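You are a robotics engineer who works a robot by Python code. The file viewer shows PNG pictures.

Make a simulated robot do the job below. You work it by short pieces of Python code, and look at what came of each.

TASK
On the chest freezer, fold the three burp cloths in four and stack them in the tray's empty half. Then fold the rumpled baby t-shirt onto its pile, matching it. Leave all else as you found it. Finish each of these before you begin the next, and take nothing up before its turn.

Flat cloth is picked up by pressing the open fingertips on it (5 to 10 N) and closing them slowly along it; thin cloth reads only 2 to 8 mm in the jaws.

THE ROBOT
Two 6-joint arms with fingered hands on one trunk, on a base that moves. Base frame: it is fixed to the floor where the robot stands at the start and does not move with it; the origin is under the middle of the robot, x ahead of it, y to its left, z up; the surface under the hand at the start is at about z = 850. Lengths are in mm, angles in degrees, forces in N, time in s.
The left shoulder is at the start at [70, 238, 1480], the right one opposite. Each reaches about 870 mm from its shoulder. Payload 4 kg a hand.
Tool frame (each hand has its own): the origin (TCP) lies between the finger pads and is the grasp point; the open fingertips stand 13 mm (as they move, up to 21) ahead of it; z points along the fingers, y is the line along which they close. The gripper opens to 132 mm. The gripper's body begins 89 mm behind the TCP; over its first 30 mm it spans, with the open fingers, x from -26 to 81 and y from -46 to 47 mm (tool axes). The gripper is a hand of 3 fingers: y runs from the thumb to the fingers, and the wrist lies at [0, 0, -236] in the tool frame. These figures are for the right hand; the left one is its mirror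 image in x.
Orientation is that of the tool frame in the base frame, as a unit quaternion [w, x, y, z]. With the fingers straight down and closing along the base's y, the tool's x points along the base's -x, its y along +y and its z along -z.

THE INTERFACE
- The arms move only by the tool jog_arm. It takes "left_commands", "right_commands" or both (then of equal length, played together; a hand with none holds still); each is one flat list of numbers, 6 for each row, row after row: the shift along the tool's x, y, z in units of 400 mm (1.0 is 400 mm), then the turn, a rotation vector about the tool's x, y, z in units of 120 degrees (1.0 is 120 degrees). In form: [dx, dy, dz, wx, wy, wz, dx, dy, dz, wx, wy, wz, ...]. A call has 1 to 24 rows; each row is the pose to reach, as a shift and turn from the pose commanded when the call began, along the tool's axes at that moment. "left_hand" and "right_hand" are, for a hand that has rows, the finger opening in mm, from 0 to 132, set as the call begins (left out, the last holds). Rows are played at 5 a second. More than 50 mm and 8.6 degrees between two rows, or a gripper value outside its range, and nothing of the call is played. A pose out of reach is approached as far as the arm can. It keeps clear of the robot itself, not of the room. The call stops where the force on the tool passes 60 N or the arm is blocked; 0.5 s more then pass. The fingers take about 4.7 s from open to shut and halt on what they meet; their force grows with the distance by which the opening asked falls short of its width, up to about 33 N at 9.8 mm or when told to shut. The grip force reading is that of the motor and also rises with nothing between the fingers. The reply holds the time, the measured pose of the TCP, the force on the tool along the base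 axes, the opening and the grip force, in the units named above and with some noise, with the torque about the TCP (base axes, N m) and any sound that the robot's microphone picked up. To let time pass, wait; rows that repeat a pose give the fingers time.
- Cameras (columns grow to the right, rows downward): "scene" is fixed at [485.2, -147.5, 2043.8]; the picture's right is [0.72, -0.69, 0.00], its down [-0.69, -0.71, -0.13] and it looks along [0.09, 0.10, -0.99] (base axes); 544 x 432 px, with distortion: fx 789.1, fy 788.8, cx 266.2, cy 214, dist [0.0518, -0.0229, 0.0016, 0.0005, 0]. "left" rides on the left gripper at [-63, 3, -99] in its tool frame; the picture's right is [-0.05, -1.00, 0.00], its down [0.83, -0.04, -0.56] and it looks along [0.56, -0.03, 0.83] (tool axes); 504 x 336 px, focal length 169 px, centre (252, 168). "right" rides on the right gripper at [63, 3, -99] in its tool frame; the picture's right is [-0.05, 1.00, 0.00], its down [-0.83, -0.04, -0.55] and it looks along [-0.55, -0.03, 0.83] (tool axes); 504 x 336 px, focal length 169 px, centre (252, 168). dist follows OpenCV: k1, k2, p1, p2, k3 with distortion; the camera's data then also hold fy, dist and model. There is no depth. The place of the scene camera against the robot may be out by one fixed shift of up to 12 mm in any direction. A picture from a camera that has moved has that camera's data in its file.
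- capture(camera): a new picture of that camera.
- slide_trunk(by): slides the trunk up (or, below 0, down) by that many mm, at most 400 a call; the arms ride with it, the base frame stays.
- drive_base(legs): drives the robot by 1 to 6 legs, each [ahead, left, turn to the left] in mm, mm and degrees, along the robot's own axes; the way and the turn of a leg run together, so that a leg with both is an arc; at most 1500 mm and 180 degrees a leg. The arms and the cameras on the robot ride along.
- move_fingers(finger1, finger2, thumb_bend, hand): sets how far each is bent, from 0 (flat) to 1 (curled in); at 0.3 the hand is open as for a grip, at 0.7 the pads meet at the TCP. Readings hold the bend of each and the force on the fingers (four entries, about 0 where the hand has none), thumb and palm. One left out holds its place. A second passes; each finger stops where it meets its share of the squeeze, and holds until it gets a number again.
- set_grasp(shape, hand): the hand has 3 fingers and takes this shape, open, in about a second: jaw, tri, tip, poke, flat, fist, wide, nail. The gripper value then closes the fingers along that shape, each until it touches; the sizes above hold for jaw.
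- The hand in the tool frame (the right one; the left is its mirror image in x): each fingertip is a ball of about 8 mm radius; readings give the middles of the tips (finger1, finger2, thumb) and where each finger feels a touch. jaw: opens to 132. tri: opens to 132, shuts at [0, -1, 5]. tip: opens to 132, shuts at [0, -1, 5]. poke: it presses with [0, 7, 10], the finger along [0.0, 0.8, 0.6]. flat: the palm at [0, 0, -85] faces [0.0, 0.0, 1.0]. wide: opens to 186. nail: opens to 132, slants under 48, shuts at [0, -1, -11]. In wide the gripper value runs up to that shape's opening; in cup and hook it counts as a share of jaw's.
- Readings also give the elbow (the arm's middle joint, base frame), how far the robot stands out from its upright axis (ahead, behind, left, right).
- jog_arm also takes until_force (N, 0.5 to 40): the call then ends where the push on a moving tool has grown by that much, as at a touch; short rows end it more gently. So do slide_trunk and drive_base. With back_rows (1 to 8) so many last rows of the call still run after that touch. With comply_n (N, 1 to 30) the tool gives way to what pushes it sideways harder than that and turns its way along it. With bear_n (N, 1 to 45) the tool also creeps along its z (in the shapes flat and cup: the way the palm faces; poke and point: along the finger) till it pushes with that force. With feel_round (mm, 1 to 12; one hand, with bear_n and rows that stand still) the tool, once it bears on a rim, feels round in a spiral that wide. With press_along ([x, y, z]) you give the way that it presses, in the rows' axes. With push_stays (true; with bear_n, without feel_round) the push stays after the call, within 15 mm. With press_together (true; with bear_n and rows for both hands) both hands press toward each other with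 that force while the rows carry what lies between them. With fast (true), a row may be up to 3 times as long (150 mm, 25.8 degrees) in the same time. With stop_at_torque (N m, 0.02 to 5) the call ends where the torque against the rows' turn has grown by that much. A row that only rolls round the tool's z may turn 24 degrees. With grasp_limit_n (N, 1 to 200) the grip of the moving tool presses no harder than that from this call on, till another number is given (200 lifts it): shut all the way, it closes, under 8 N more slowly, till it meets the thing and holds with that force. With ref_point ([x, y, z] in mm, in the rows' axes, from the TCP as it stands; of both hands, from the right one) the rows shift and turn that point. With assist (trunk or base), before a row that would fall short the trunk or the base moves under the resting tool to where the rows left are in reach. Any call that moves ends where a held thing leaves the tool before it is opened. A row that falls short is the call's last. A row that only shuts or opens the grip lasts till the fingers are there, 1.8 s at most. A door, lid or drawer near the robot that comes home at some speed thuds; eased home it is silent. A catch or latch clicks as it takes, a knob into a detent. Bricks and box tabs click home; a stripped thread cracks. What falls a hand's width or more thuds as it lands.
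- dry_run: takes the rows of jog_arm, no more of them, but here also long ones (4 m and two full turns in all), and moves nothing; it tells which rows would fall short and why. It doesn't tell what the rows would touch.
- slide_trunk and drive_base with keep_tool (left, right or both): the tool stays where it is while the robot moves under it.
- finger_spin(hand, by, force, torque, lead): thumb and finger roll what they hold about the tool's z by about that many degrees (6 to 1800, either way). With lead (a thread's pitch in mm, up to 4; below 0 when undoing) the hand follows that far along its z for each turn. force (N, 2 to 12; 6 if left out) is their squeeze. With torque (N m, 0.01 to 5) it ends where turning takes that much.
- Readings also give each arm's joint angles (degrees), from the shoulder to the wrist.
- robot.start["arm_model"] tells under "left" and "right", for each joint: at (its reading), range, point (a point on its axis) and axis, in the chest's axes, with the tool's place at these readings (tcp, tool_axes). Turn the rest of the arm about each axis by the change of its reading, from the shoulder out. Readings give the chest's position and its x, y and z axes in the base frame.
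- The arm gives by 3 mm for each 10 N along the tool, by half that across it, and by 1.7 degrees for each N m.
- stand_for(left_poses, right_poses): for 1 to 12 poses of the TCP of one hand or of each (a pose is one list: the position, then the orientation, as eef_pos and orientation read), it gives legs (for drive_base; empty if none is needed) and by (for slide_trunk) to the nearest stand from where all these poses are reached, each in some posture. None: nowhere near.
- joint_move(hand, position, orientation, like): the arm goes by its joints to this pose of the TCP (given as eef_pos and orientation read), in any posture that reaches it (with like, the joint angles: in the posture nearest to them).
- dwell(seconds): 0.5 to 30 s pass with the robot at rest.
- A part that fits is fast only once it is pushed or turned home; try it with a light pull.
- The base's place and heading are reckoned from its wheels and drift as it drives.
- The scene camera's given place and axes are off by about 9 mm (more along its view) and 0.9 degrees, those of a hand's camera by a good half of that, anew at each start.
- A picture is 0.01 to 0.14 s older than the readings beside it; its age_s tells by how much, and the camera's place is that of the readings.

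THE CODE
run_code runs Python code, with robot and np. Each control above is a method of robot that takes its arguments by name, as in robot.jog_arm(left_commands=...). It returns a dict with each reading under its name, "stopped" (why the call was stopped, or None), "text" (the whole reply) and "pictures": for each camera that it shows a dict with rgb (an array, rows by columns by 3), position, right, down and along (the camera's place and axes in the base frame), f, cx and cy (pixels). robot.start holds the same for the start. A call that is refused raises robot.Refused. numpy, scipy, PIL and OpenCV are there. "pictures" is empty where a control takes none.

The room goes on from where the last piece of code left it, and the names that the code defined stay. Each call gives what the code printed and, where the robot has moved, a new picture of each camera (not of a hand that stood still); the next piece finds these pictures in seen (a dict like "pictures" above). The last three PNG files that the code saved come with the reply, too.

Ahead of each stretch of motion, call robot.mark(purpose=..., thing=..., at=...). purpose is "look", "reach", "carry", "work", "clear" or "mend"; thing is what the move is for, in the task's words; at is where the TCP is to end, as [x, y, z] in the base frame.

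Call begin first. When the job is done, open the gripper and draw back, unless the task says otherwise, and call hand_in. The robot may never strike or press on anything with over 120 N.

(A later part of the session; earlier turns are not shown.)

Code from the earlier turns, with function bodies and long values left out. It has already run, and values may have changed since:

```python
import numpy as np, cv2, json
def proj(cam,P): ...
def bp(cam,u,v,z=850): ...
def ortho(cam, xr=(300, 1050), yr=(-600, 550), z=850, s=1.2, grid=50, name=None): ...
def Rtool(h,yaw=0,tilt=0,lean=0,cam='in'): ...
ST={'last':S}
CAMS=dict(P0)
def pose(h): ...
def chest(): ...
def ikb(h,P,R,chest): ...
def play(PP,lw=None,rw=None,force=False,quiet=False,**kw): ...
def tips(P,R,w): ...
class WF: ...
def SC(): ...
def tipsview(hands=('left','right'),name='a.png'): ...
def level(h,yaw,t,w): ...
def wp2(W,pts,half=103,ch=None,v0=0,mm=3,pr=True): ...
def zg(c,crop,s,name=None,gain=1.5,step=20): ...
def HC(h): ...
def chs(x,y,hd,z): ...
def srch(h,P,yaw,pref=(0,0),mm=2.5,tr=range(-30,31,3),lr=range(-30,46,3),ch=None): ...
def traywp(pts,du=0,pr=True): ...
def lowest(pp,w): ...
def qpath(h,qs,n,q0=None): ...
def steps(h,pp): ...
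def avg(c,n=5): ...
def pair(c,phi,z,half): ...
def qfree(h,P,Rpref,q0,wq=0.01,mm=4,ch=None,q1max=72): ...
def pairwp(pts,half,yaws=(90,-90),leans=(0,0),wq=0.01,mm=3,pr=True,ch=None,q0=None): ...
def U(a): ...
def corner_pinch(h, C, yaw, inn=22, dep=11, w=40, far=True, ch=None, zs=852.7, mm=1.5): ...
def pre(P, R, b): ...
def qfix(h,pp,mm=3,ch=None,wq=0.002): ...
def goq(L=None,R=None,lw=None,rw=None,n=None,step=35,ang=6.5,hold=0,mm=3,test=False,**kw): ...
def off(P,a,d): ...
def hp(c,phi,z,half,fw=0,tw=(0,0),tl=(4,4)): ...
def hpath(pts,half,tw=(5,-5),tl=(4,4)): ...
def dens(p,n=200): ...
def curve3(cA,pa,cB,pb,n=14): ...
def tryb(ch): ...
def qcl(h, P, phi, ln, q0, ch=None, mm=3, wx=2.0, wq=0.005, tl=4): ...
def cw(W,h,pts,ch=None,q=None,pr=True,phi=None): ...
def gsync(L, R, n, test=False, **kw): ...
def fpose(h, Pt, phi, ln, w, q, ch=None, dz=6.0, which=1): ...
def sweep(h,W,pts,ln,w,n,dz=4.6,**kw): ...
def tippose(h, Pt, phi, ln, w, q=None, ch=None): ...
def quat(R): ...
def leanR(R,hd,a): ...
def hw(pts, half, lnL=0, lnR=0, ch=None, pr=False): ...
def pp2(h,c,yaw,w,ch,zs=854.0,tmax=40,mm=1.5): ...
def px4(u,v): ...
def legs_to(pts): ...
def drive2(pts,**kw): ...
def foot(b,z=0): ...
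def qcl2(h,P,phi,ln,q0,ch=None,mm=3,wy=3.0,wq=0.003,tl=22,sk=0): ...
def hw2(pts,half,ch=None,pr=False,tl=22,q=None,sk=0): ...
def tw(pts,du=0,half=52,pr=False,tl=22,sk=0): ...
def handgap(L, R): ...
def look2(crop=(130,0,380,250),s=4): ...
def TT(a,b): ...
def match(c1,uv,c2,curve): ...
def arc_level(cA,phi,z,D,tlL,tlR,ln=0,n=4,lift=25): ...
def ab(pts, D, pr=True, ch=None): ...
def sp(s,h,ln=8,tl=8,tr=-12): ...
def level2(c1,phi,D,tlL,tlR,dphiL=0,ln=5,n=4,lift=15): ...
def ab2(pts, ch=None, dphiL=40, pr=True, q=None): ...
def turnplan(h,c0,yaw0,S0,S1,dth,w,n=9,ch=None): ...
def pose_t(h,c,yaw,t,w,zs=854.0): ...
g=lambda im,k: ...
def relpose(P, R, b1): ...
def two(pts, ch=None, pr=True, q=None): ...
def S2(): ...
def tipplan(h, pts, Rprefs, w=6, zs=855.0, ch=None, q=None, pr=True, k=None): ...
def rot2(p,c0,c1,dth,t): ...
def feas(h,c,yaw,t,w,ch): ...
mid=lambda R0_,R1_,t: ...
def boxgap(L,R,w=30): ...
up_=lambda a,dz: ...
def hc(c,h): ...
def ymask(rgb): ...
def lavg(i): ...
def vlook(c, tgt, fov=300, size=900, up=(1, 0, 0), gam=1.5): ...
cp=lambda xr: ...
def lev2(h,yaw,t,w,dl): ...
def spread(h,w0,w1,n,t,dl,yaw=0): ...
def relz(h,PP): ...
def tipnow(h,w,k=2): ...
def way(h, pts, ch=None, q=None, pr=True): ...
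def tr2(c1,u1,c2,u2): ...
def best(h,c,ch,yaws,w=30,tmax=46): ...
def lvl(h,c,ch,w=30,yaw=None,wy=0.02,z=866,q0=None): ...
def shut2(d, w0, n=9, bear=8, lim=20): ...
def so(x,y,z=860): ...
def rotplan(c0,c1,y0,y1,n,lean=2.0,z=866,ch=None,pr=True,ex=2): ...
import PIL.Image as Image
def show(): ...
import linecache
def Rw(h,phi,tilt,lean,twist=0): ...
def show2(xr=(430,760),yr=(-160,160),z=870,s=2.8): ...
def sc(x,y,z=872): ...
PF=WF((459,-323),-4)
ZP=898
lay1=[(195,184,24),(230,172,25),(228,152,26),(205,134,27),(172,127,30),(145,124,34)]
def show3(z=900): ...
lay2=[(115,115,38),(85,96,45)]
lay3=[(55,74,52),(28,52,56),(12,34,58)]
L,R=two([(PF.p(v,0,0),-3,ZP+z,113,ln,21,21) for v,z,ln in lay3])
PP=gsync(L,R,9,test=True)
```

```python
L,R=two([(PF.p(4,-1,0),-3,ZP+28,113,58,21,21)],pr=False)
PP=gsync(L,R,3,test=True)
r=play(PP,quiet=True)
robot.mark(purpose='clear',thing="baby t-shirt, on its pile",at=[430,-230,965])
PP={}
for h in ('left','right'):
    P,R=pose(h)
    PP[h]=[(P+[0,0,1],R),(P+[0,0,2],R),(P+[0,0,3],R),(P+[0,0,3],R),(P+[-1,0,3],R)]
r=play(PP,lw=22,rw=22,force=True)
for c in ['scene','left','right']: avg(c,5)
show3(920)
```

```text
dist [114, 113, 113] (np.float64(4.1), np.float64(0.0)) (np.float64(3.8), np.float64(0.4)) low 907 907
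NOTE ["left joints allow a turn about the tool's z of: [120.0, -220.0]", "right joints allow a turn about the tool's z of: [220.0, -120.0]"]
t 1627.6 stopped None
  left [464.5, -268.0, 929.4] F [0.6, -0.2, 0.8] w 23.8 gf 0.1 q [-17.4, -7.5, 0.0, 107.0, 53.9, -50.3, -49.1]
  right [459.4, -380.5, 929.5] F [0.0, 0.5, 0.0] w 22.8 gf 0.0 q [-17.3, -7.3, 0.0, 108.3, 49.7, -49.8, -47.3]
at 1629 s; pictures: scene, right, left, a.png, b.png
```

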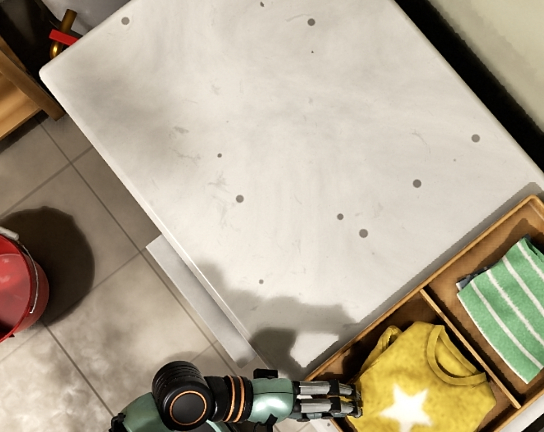

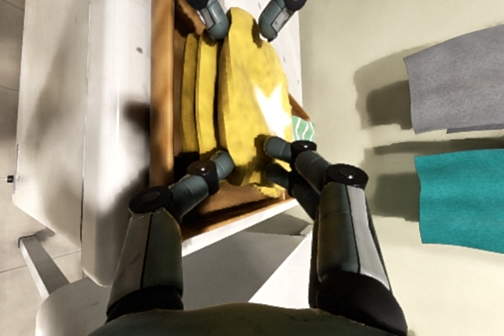

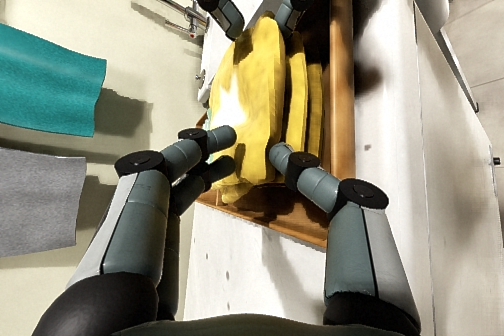

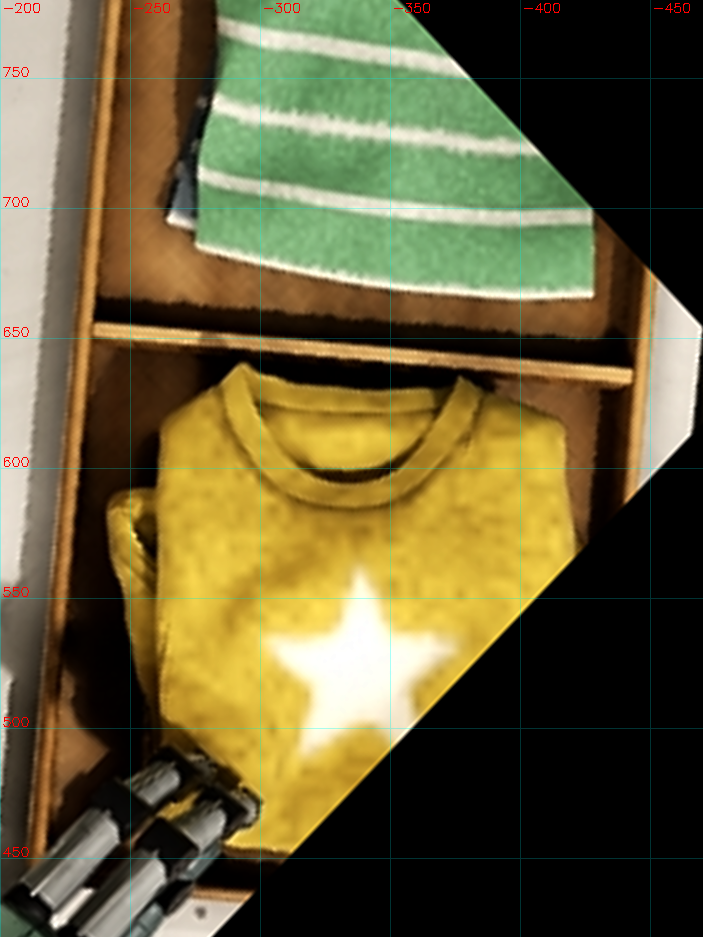

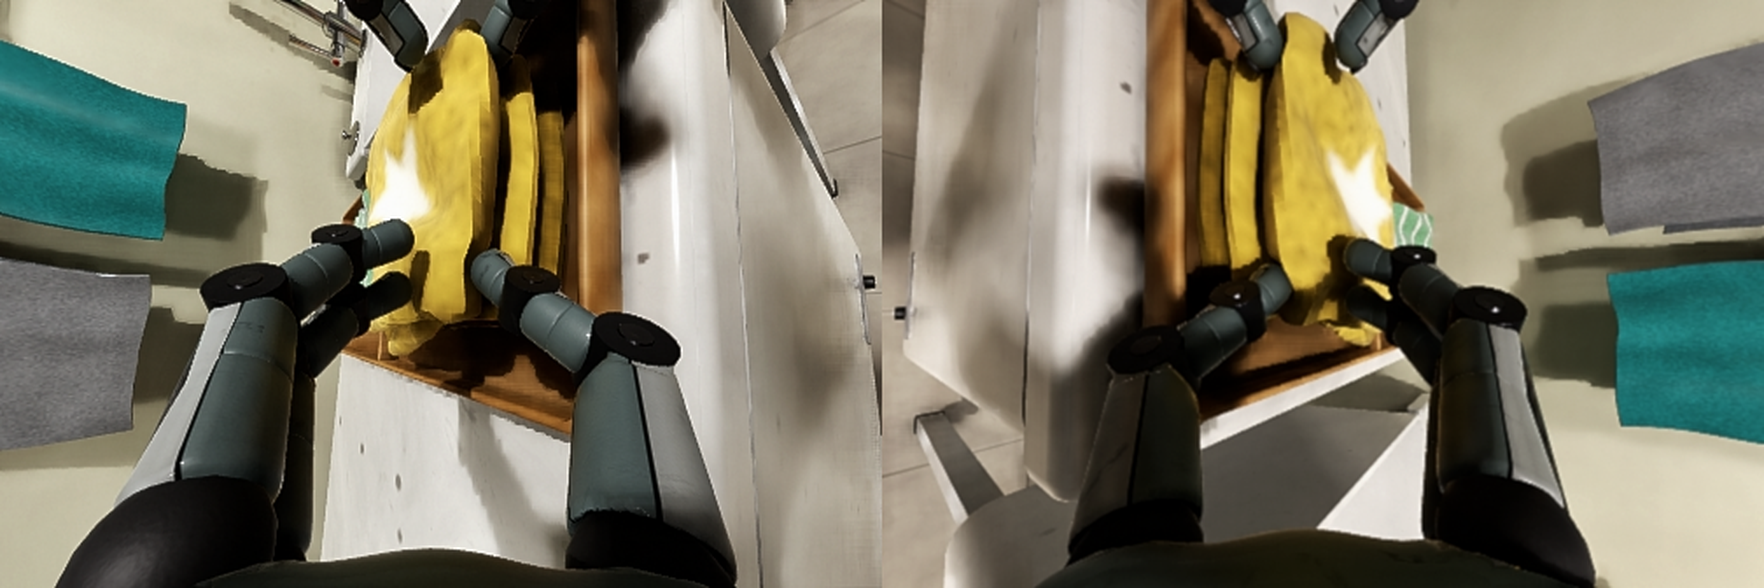

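```python
robot.mark(purpose='clear',thing="baby t-shirt, on its pile",at=[520,-200,990])
wl=way('left',[((448,-250,934),-4,30,54),((455,-220,965),-4,26,40),((520,-200,990),-4,20,22)])
wr=way('right',[((442,-398,934),-4,30,54),((445,-430,965),-4,26,40),((510,-460,990),-4,20,22)])
r=goq(wl,wr,step=22)
for c in ['scene','left','right']: avg(c,6)
show3(920)
```

```text
l [ 448. -250.  934.] [-20, -6, 0, 113, 48, -53, -39] 9 [ 0.59 -0.67 -0.45]
l [ 455. -220.  965.] [-14, -6, 0, 122, 29, -72, -14] 6 [ 0.51 -0.56 -0.65]
l [ 520. -200.  990.] [10, -6, 0, 110, 17, -98, 2] 3 [ 0.32 -0.41 -0.85]
r [ 442. -398.  934.] [-19, -6, 0, 114, 43, -53, -37] 4 [ 0.71  0.51 -0.48]
r [ 445. -430.  965.] [-12, -6, 0, 122, 25, -74, -13] 1 [ 0.61  0.4  -0.68]
r [ 510. -460.  990.] [13, -4, 0, 108, 17, -98, 1] 1 [ 0.38  0.32 -0.87]
NOTE ["left joints allow a turn about the tool's z of: [170.0, -170.0]", "right joints allow a turn about the tool's z of: [170.0, -170.0]"]
t 1631.8 stopped None
  left [521.1, -199.3, 990.0] F [0.1, -0.3, 1.0] w 23.8 gf 0.0 q [9.8, -6.1, 0.0, 111.7, 16.4, -99.0, 2.4]
  right [510.0, -460.7, 990.5] F [-0.4, -0.1, -0.8] w 23.0 gf 0.1 q [12.2, -4.2, 0.0, 109.3, 16.7, -99.0, 1.0]
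at 1632 s; pictures: scene, right, left, a.png, b.png
```

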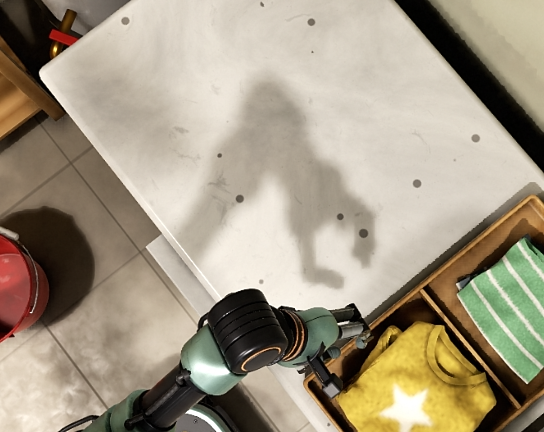

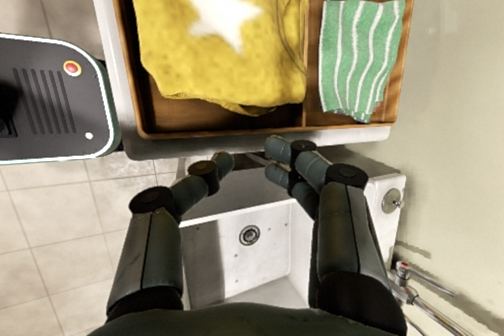

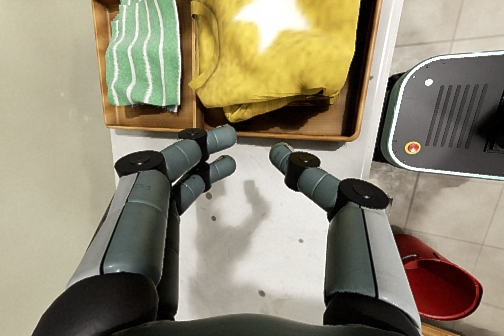

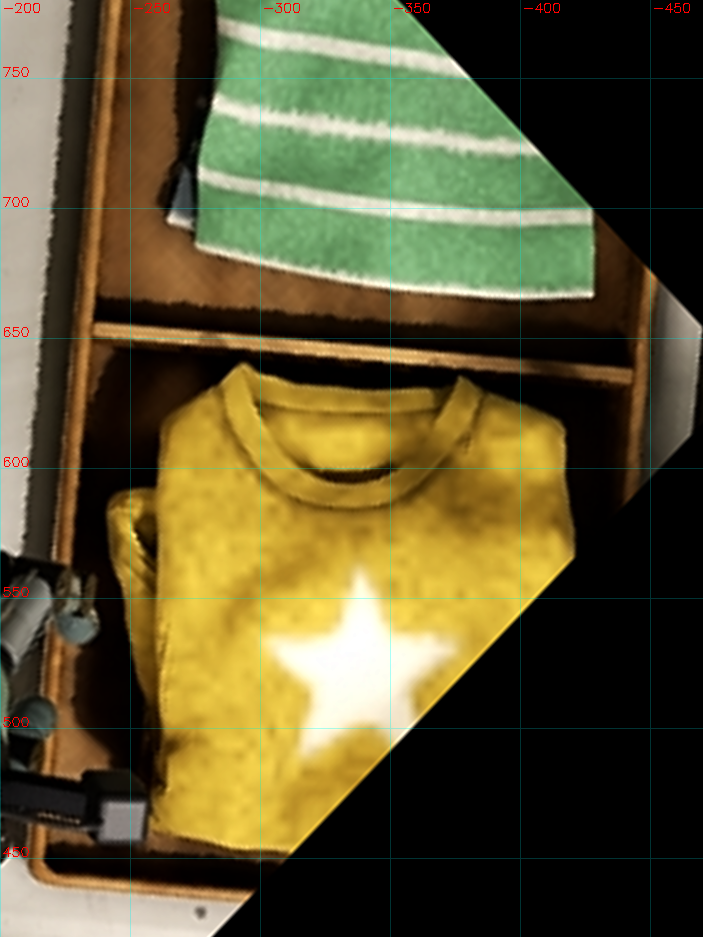

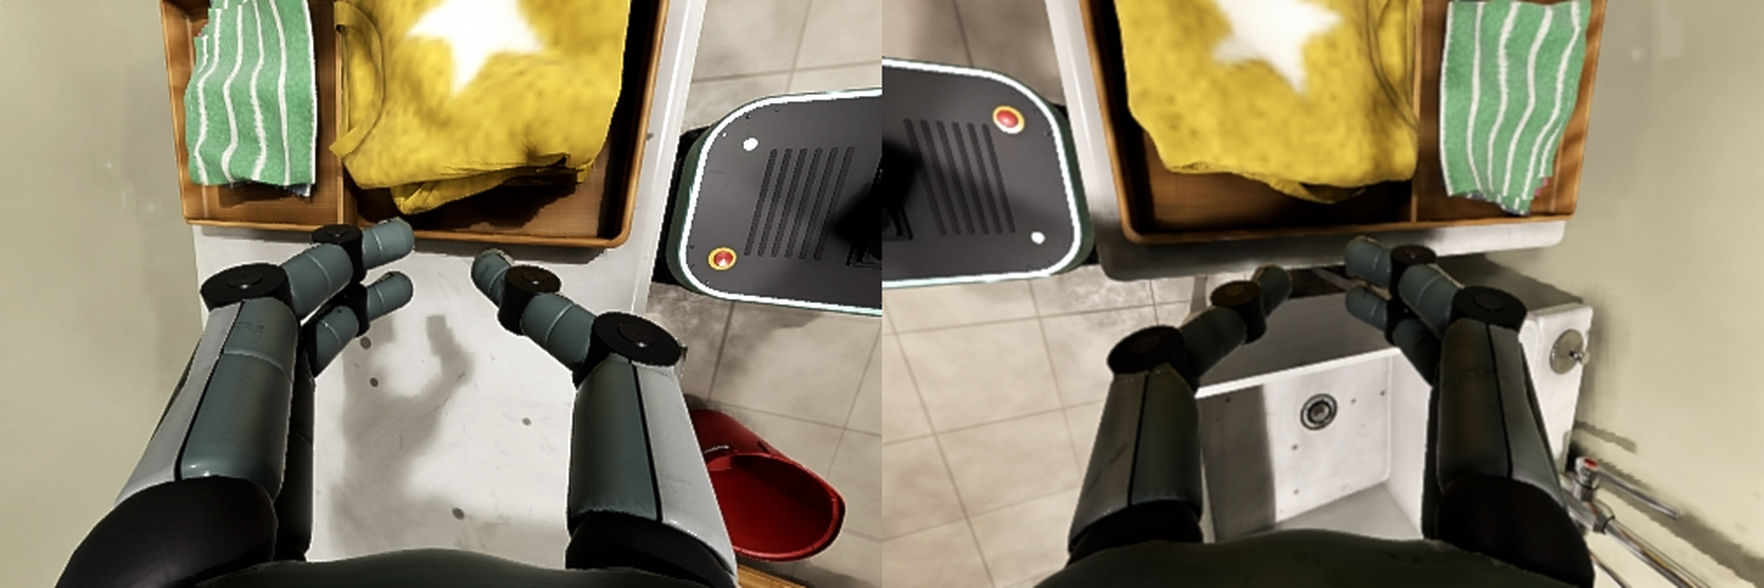

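```python
for c in ['scene','left','right']: avg(c,10)
a=zg(CAMS['left'],(180,0,370,140),5,gain=1.1,step=10); b=zg(CAMS['right'],(130,0,320,140),5,gain=1.1,step=10)
Image.fromarray(np.vstack([a,b])).save('b.png')
ims=[g(ortho(c,(430,670),(-455,-215),z=915,s=2.6,grid=20),0.75) for c in (HC('left'),HC('right'),S2())]
Image.fromarray(np.hstack(ims)).save('a.png')
print(HC('left')['position'],HC('right')['position'])
```

```text
[ 478.8 -216.  1099. ] [ 470.9 -432.9 1097.5]
at 1632 s; pictures: b.png, a.png
```

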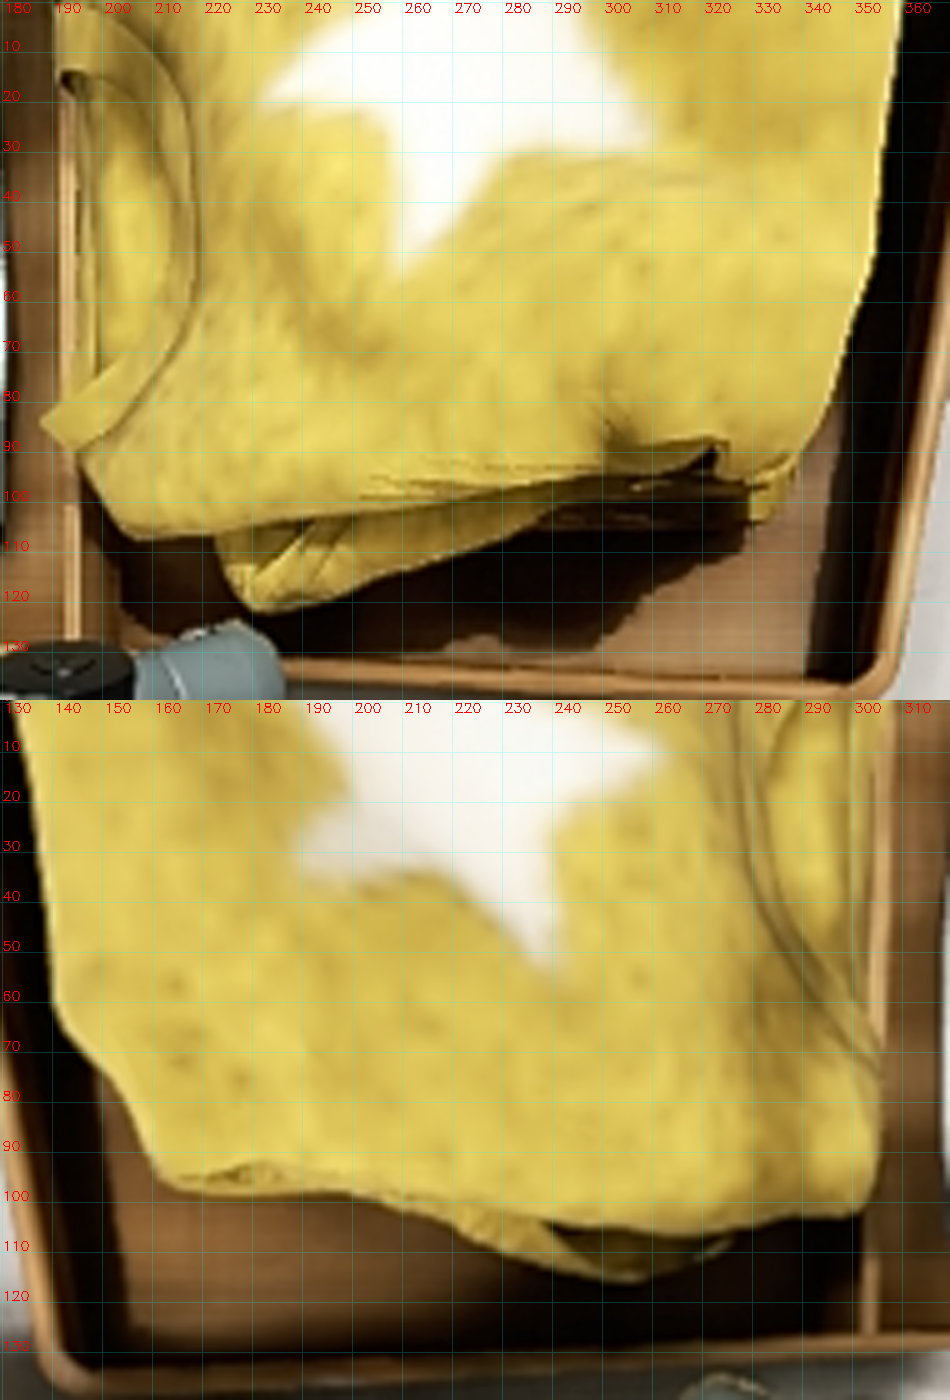

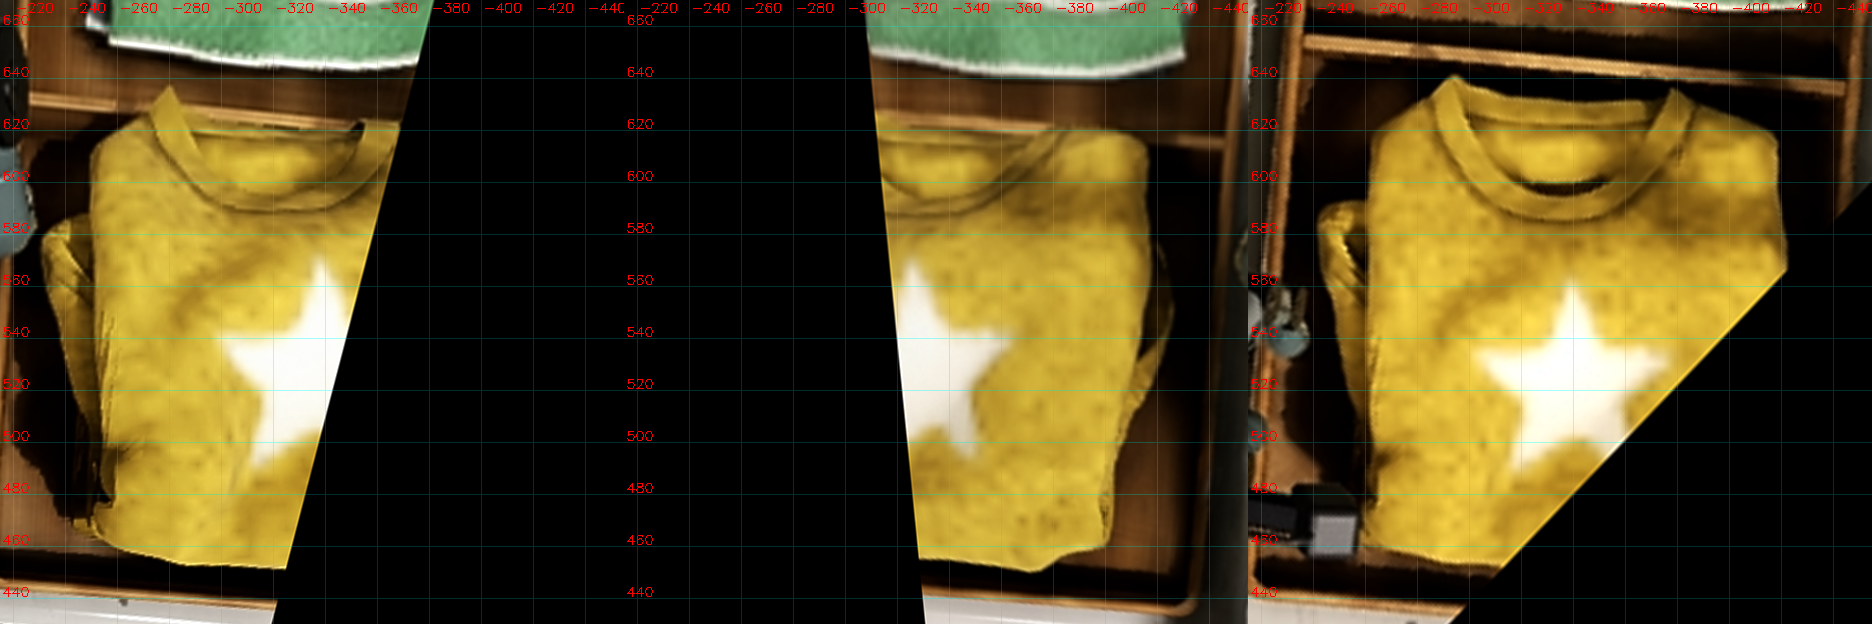

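```python
def thumb_pose(h,T,yaw,tilt,lean,w):
    R=Rtool(h,yaw,tilt,lean); return np.array(T,float)-R@np.array([0,-w/2-8.5,4.1]),R
w=50
for yl,tl,ln in [(66,0,45),(60,0,45),(60,-8,45),(50,0,48),(75,0,45)]:
    out=[]
    for h,sg,Ts in (('left',-1,[(578,-210,900),(578,-262,895)]),('right',1,[(565,-452,900),(565,-405,895)])):
        for T in Ts:
            P,R=thumb_pose(h,T,-4+sg*yl,tl,ln,w); s,q=ikb(h,P,R,chest()); out.append((round(s,1),q.round().astype(int).tolist()))
    A=thumb_pose('left',(578,-262,895),-4-yl,tl,ln,w);B=thumb_pose('right',(565,-405,895),-4+yl,tl,ln,w)
    print(yl,tl,ln,out,'gap',round(handgap(A,B))); print(tips(*A,w).round().tolist(),tips(*B,w).round().tolist())
```

```text
66 0 45 [(12.0, [19, 2, 0, 80, 43, -80, -65]), (4.9, [20, -5, 0, 77, 36, -78, -65]), (13.3, [22, 3, 0, 76, 44, -80, -69]), (6.7, [21, -4, 0, 76, 38, -79, -68])] gap 22
[[606.0, -303.0, 942.0], [583.0, -311.0, 942.0], [578.0, -262.0, 895.0]] [[577.0, -357.0, 942.0], [598.0, -368.0, 942.0], [565.0, -405.0, 895.0]]
60 0 45 [(10.9, [17, 1, 0, 84, 39, -77, -60]), (3.5, [18, -6, 0, 81, 32, -75, -60]), (11.8, [20, 2, 0, 79, 41, -77, -63]), (5.2, [19, -5, 0, 80, 35, -76, -62])] gap 22
[[610.0, -300.0, 942.0], [589.0, -310.0, 942.0], [578.0, -262.0, 895.0]] [[582.0, -358.0, 942.0], [602.0, -372.0, 942.0], [565.0, -405.0, 895.0]]
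60 -8 45 [(7.7, [12, -2, 0, 90, 32, -71, -58]), (-0.3, [12, -10, 0, 87, 24, -69, -59]), (9.1, [14, -1, 0, 87, 35, -72, -60]), (1.8, [13, -8, 0, 86, 27, -70, -61])] gap 17
[[609.0, -299.0, 943.0], [589.0, -311.0, 940.0], [578.0, -262.0, 895.0]] [[583.0, -358.0, 940.0], [601.0, -373.0, 943.0], [565.0, -405.0, 895.0]]
50 0 48 [(9.6, [12, 0, 0, 89, 37, -69, -52]), (1.6, [12, -8, 0, 86, 29, -67, -53]), (10.8, [14, 1, 0, 85, 39, -70, -55]), (3.6, [13, -6, 0, 85, 32, -69, -55])] gap 30
[[614.0, -292.0, 944.0], [595.0, -306.0, 944.0], [578.0, -262.0, 895.0]] [[588.0, -364.0, 944.0], [605.0, -380.0, 944.0], [565.0, -405.0, 895.0]]
75 0 45 [(13.9, [23, 3, 0, 74, 46, -84, -74]), (7.5, [24, -4, 0, 71, 40, -82, -73]), (15.2, [27, 3, 0, 69, 47, -85, -77]), (9.1, [26, -2, 0, 69, 41, -84, -76])] gap 25
[[599.0, -307.0, 942.0], [576.0, -312.0, 942.0], [578.0, -262.0, 895.0]] [[570.0, -356.0, 942.0], [592.0, -363.0, 942.0], [565.0, -405.0, 895.0]]
at 1632 s; pictures: none, as the robot has not moved
```

```python
robot.mark(purpose='reach',thing="baby t-shirt: the hem's two corners that stick out",at=[588,-236,935])
YL,YR=-70,62
A=thumb_pose('left',(578,-210,908),YL,0,45,w);B=thumb_pose('right',(565,-452,908),YR,0,45,w)
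wl=[(A[0]+[-10,8,30],Rtool('left',-55,4,42)),A]; wr=[(B[0]+[-10,-8,30],Rtool('right',47,4,42)),B]
r=goq(wl,wr,lw=w,rw=w,step=22,hold=1)
for c in ['scene','left','right']: avg(c,8)
show3(900)
```

```text
NOTE ["left joints allow a turn about the tool's z of: [100.0, -230.0]", "right joints allow a turn about the tool's z of: [240.0, -100.0]"]
t 1634.8 stopped None
  left [584.2, -231.1, 935.2] F [0.3, -0.4, 1.1] w 50.7 gf 0.0 q [18.7, 2.0, 0.0, 82.4, 42.9, -80.7, -64.6]
  right [574.3, -433.1, 934.2] F [0.3, 0.2, -0.7] w 49.8 gf 0.1 q [21.8, 2.8, 0.0, 78.0, 44.1, -81.8, -67.5]
at 1635 s; pictures: scene, right, left, a.png, b.png
```

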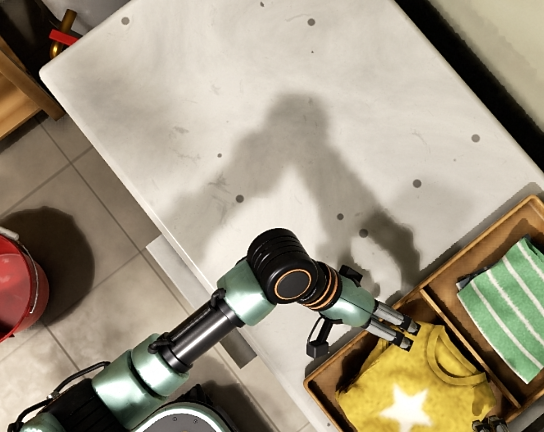

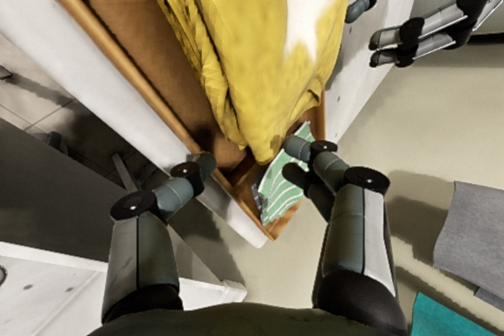

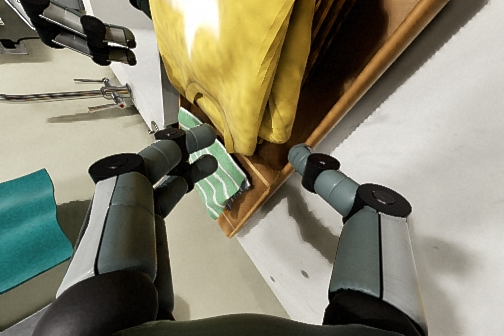

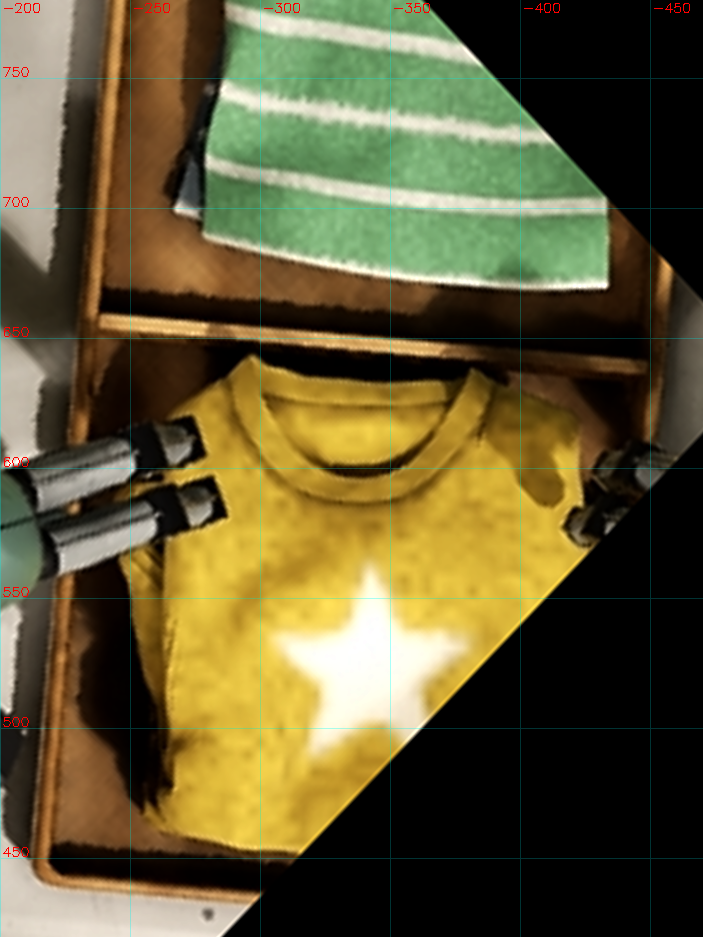

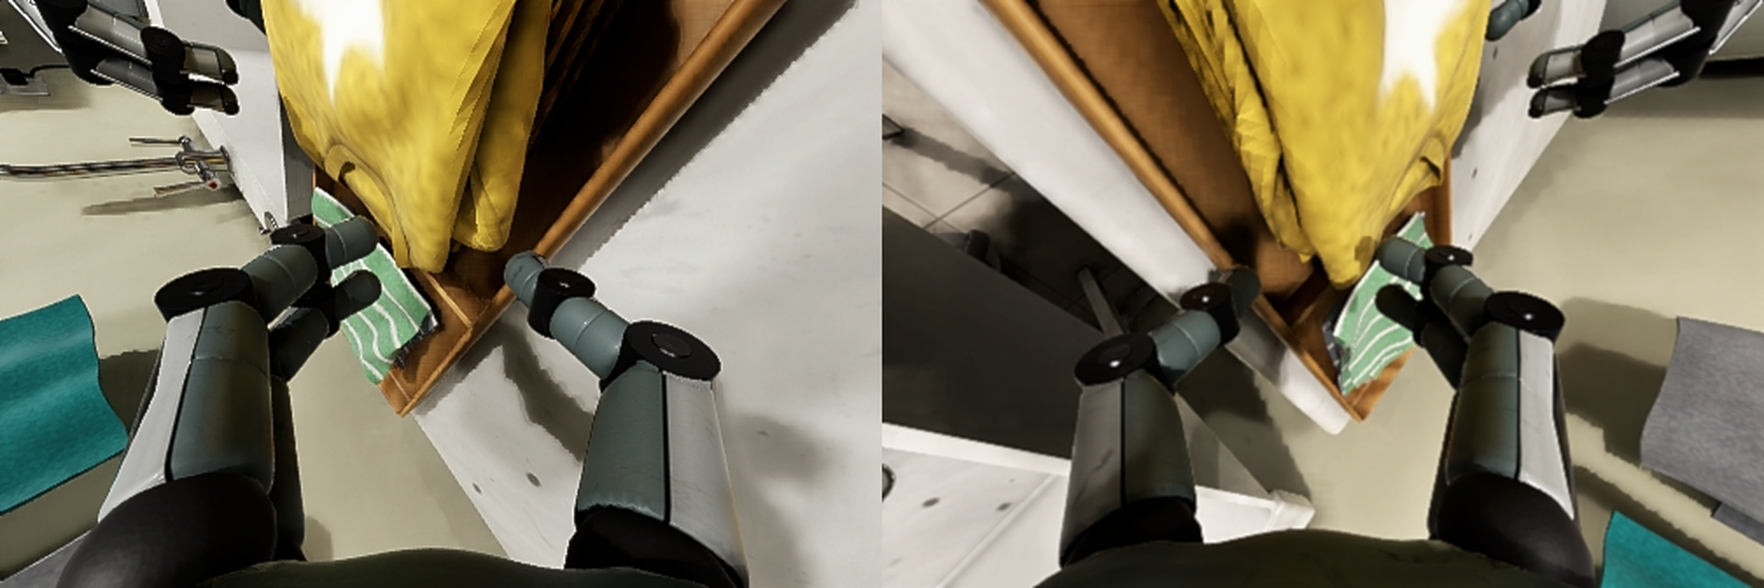

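```python
s2=S2(); ims=[]
for h,pts,crop in (('left',[(590,-246),(618,-263),(641,-294)],(200,40,340,190)),('right',[(616,-418),(636,-378)],(170,40,310,190))):
    im=zg(CAMS[h],crop,6,gain=1.1,step=20).copy()
    for xy in pts:
        uv=np.ravel(proj(s2,np.array([xy[0],xy[1],915.])))[:2]
        for z in (880,890,900,910,920):
            p=bp(s2,*uv,z)+[5,7.5,0]; u=np.ravel(proj(HC(h),p))[:2]
            c=(int((u[0]-crop[0]+.5)*6),int((u[1]-crop[1]+.5)*6)); cv2.circle(im,c,4,(255,0,0) if z!=900 else (0,0,255),-1); cv2.putText(im,str(z),(c[0]+5,c[1]),0,0.4,(255,0,0),1)
    if h=='right':
        for z in (880,890,900,910,920):
            k=(1097.5-z)/182.5; p=np.array([470.9+85*k,-432.9+8*k,z]); u=np.ravel(proj(HC(h),p))[:2]
            c=(int((u[0]-crop[0]+.5)*6),int((u[1]-crop[1]+.5)*6)); cv2.circle(im,c,4,(255,0,255),-1); cv2.putText(im,str(z),(c[0]+5,c[1]),0,0.4,(255,0,255),1)
    ims.append(im)
Image.fromarray(np.hstack(ims)).save('a.png')
```

```text
at 1635 s; pictures: a.png
```

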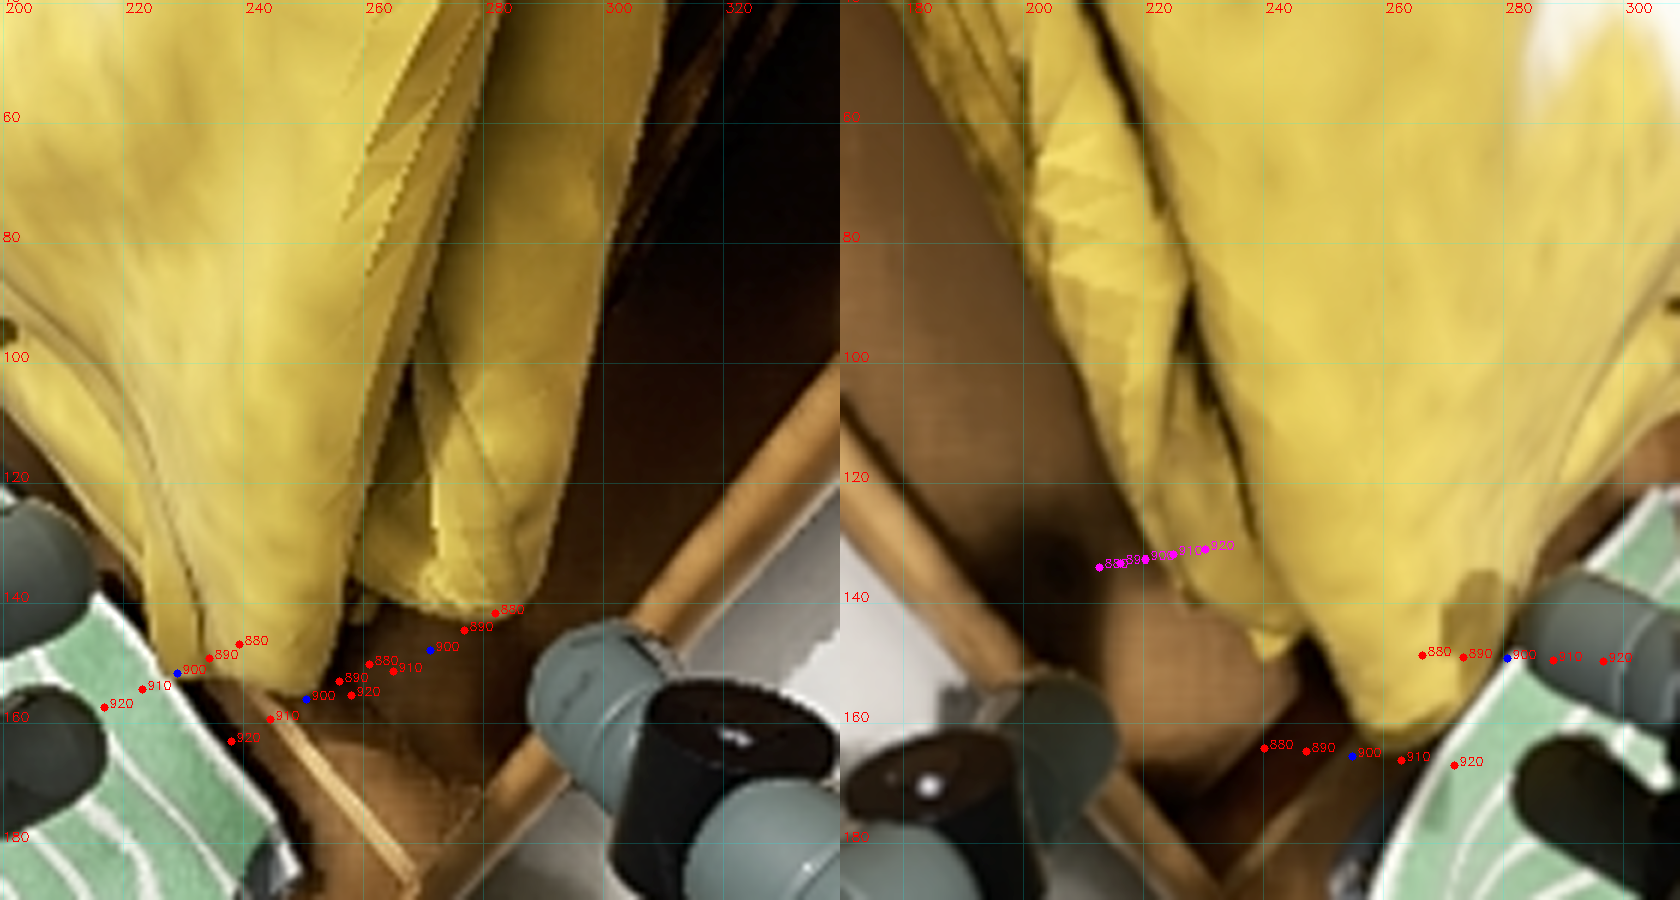

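```python
P,R=pose('left'); c=HC('left')
def ray(c,u,v):
    d=np.array(c['along'])+np.array(c['right'])*(u-c['cx'])/c['f']+np.array(c['down'])*(v-c['cy'])/c['f']; return np.array(c['position']),d
for nm,uv,xp in [('tip',(299.5,155),0),('k1',(323,163),-10),('k2',(377,197),-11)]:
    o,d=ray(c,*uv); o_=R.T@(o-P); d_=R.T@d; t=(xp-o_[0])/d_[0]; p=o_+t*d_; p[0]=0; print(nm,p.round(1),(P+R@p).round(1))
print(ST['last']['left_fingertips'],ST['last']['left_bend'])
# rim in the hand frame
for uv in [(330,128),(380,70),(430,10)]:
    print([bp(c,*uv,z).round(1).tolist() for z in (878,883)])
c=HC('right')
for uv in [(190,141),(140,85),(80,15)]:
    print([bp(c,*uv,z).round(1).tolist() for z in (878,883)])
```

```text
tip [  0.  -34.3   8.8] [ 578.2 -214.4  904.5]
k1 [  0.  -40.6 -16.6] [ 570.5 -193.2  917.9]
k2 [  0.  -55.3 -44.9] [ 560.1 -164.6  927.2]
[[-12.2, 33.0, 5.0], [12.1, 32.6, 4.2], [0.4, -33.0, 4.0]] [0.55, 0.55, 0.54]
Traceback (most recent call last):
  File "code630", line 9, in <module>
    print([bp(c,*uv,z).round(1).tolist() for z in (878,883)])
           ~~^^^^^^^^^
  File "code2", line 21, in bp
    d=ray(cam,u,v); t=(z-cam['position'][2])/d[2]
                                             ~^^^
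IndexError: tuple index out of range
at 1635 s; pictures: none, as the robot has not moved
```

```python
src=''.join(linecache.cache['code2'][2]); i=src.index('def ray('); j=src.index('\ndef ',i+5); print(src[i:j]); exec(src[i:j])
c=HC('left')
for uv in [(330,128),(380,70),(430,10)]:
    print([bp(c,*uv,z).round(1).tolist() for z in (878,883)])
c=HC('right')
for uv in [(190,141),(140,85),(80,15)]:
    print([bp(c,*uv,z).round(1).tolist() for z in (878,883)])
```

```text
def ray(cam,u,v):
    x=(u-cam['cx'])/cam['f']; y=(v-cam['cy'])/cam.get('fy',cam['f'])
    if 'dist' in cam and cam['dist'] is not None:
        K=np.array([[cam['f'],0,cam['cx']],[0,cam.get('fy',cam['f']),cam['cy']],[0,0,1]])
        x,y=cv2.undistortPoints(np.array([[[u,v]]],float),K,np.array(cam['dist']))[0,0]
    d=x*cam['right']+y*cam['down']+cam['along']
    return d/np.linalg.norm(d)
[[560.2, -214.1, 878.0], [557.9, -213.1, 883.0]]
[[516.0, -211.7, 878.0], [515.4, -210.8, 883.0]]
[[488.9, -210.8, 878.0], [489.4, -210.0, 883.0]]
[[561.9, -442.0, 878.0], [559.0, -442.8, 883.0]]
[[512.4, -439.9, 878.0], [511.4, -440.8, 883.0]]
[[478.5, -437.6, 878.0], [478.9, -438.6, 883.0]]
at 1635 s; pictures: none, as the robot has not moved
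```

```python
robot.mark(purpose='work',thing="baby t-shirt: tuck the hem's corners in, so that it matches its pile",at=[587,-290,920])
TL=[(580,-222,898),(580,-232,889),(580,-244,885),(580,-256,887),(580,-268,893)]
TRr=[(565,-444,901),(565,-436,896),(565,-427,894),(565,-418,894),(565,-410,896)]
L=[thumb_pose('left',T,YL,0,41,58) for T in TL]; R=[thumb_pose('right',T,YR,0,45,50) for T in TRr]
print(tips(*L[-1],58).round(),tips(*R[-1],50).round())
PP=gsync(L,R,12,test=True)
r=play(PP,lw=58,until_force=4)
for c in ['scene','left','right']: avg(c,6)
show3(905)
```

```text
[[ 611. -318.  941.]
 [ 589. -326.  941.]
 [ 580. -268.  893.]] [[ 577. -362.  943.]
 [ 598. -373.  943.]
 [ 565. -410.  896.]]
dist [198, 192, 185, 177, 168, 157, 145, 133, 122, 113, 106, 101] (np.float64(7.4), np.float64(1.4)) (np.float64(5.4), np.float64(0.1)) low 895 902
NOTE ["left joints allow a turn about the tool's z of: [100.0, -230.0]", "right joints allow a turn about the tool's z of: [240.0, -100.0]", "stopped in row 11 (left hand): the force on the tool changed by as much as was asked; the commanded pose now lies on the row's line, as far along as the tool got"]
t 1637.9 stopped stopped in row 11 (left hand): the force on the tool changed by as much as was asked; the commanded pose now lies on the row's line, as far along as the tool got
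  left [589.2, -277.1, 912.8] F [0.4, 2.6, 0.5] w 58.1 gf 0.0 q [21.7, -6.0, 0.0, 76.3, 30.7, -79.3, -64.5]
  right [574.8, -402.7, 920.0] F [-0.3, -3.0, -0.2] w 50.7 gf 0.1 q [21.2, -1.5, 0.0, 76.6, 39.8, -79.7, -68.2]
at 1638 s; pictures: scene, right, left, a.png, b.png
```

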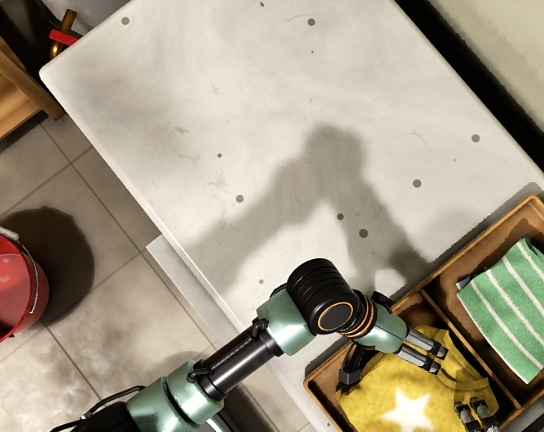

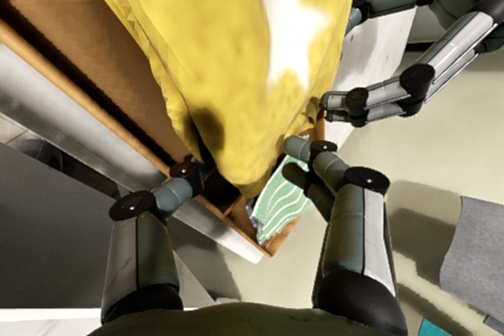

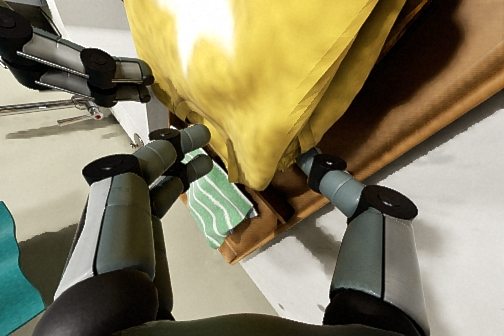

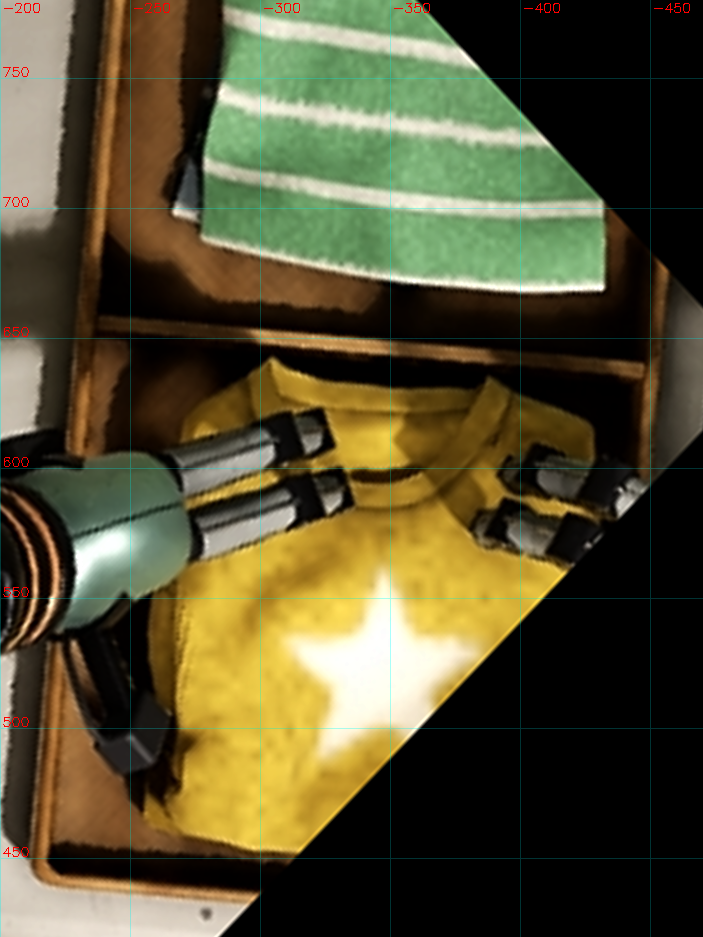

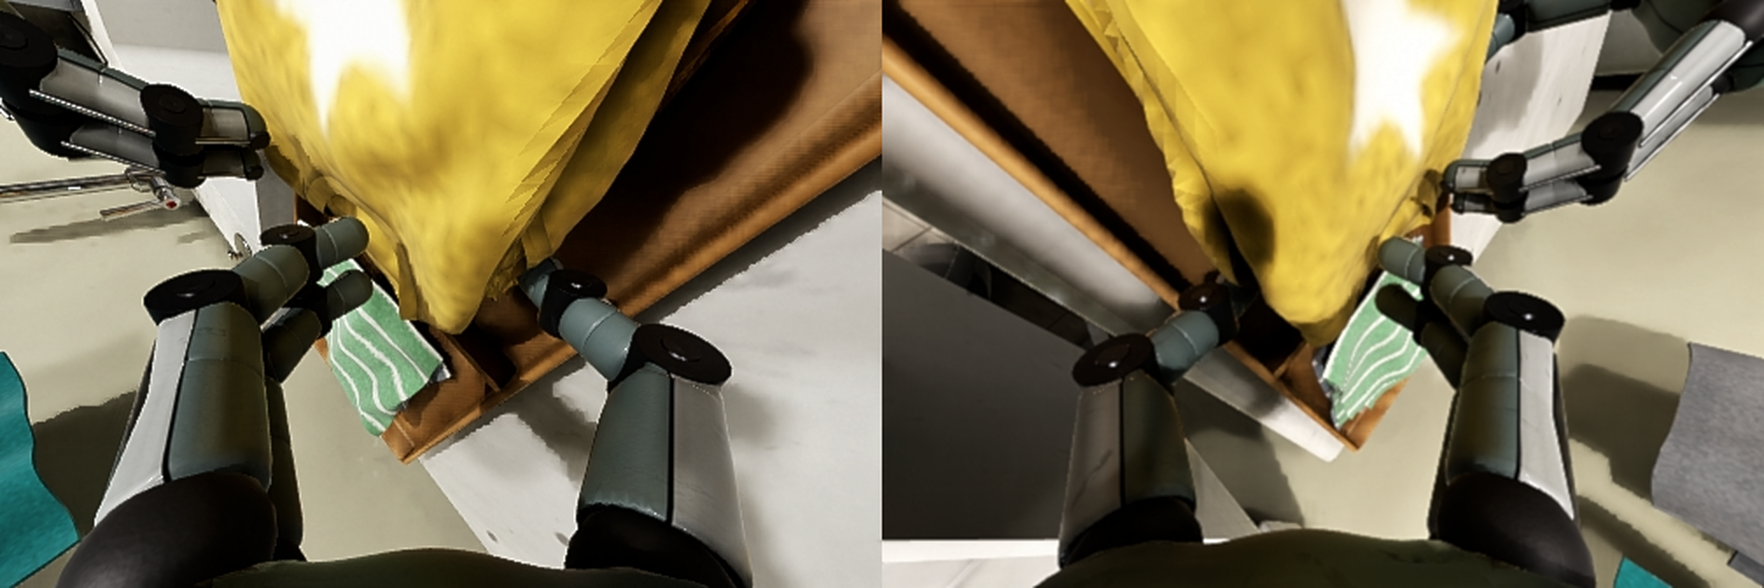

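```python
def ball(h,w): P,R=pose(h); return P+R@np.array([0,-w/2-8.5,4.1])
print(ball('left',58),ball('right',50))
TL=[(580,-249,887),(580,-248,892),(580,-250,897),(580,-258,900)]
TRr=[(565,-415,894),(565,-414,895),(565,-414,899),(565,-412,902)]
L=[thumb_pose('left',T,YL,0,41,58) for T in TL]; R=[thumb_pose('right',T,YR,0,45,50) for T in TRr]
PP=gsync(L,R,9,test=True)
r=play(PP,until_force=4)
for c in ['scene','left','right']: avg(c,6)
show3(905)
```

```text
[ 580.5243573  -252.82205757  885.26139555] [ 565.17175762 -421.21125666  893.47283797]
dist [126, 125, 124, 124, 124, 122, 119, 115, 112] (np.float64(3.7), np.float64(0.2)) (np.float64(2.6), np.float64(0.2)) low 895 902
NOTE ["left joints allow a turn about the tool's z of: [110.0, -230.0]", "right joints allow a turn about the tool's z of: [240.0, -100.0]", "stopped in row 9 (left hand): the force on the tool changed by as much as was asked; the commanded pose now lies on the row's line, as far along as the tool got"]
t 1640.2 stopped stopped in row 9 (left hand): the force on the tool changed by as much as was asked; the commanded pose now lies on the row's line, as far along as the tool got
  left [589.2, -272.5, 925.7] F [0.3, 3.4, 0.7] w 56.8 gf 0.0 q [21.7, -5.6, 0.0, 78.7, 30.9, -81.4, -63.5]
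  right [575.3, -397.9, 925.2] F [-0.1, -3.8, -0.8] w 49.0 gf 0.0 q [21.1, -2.3, 0.0, 77.7, 38.6, -80.3, -67.0]
at 1640 s; pictures: scene, right, left, a.png, b.png
```

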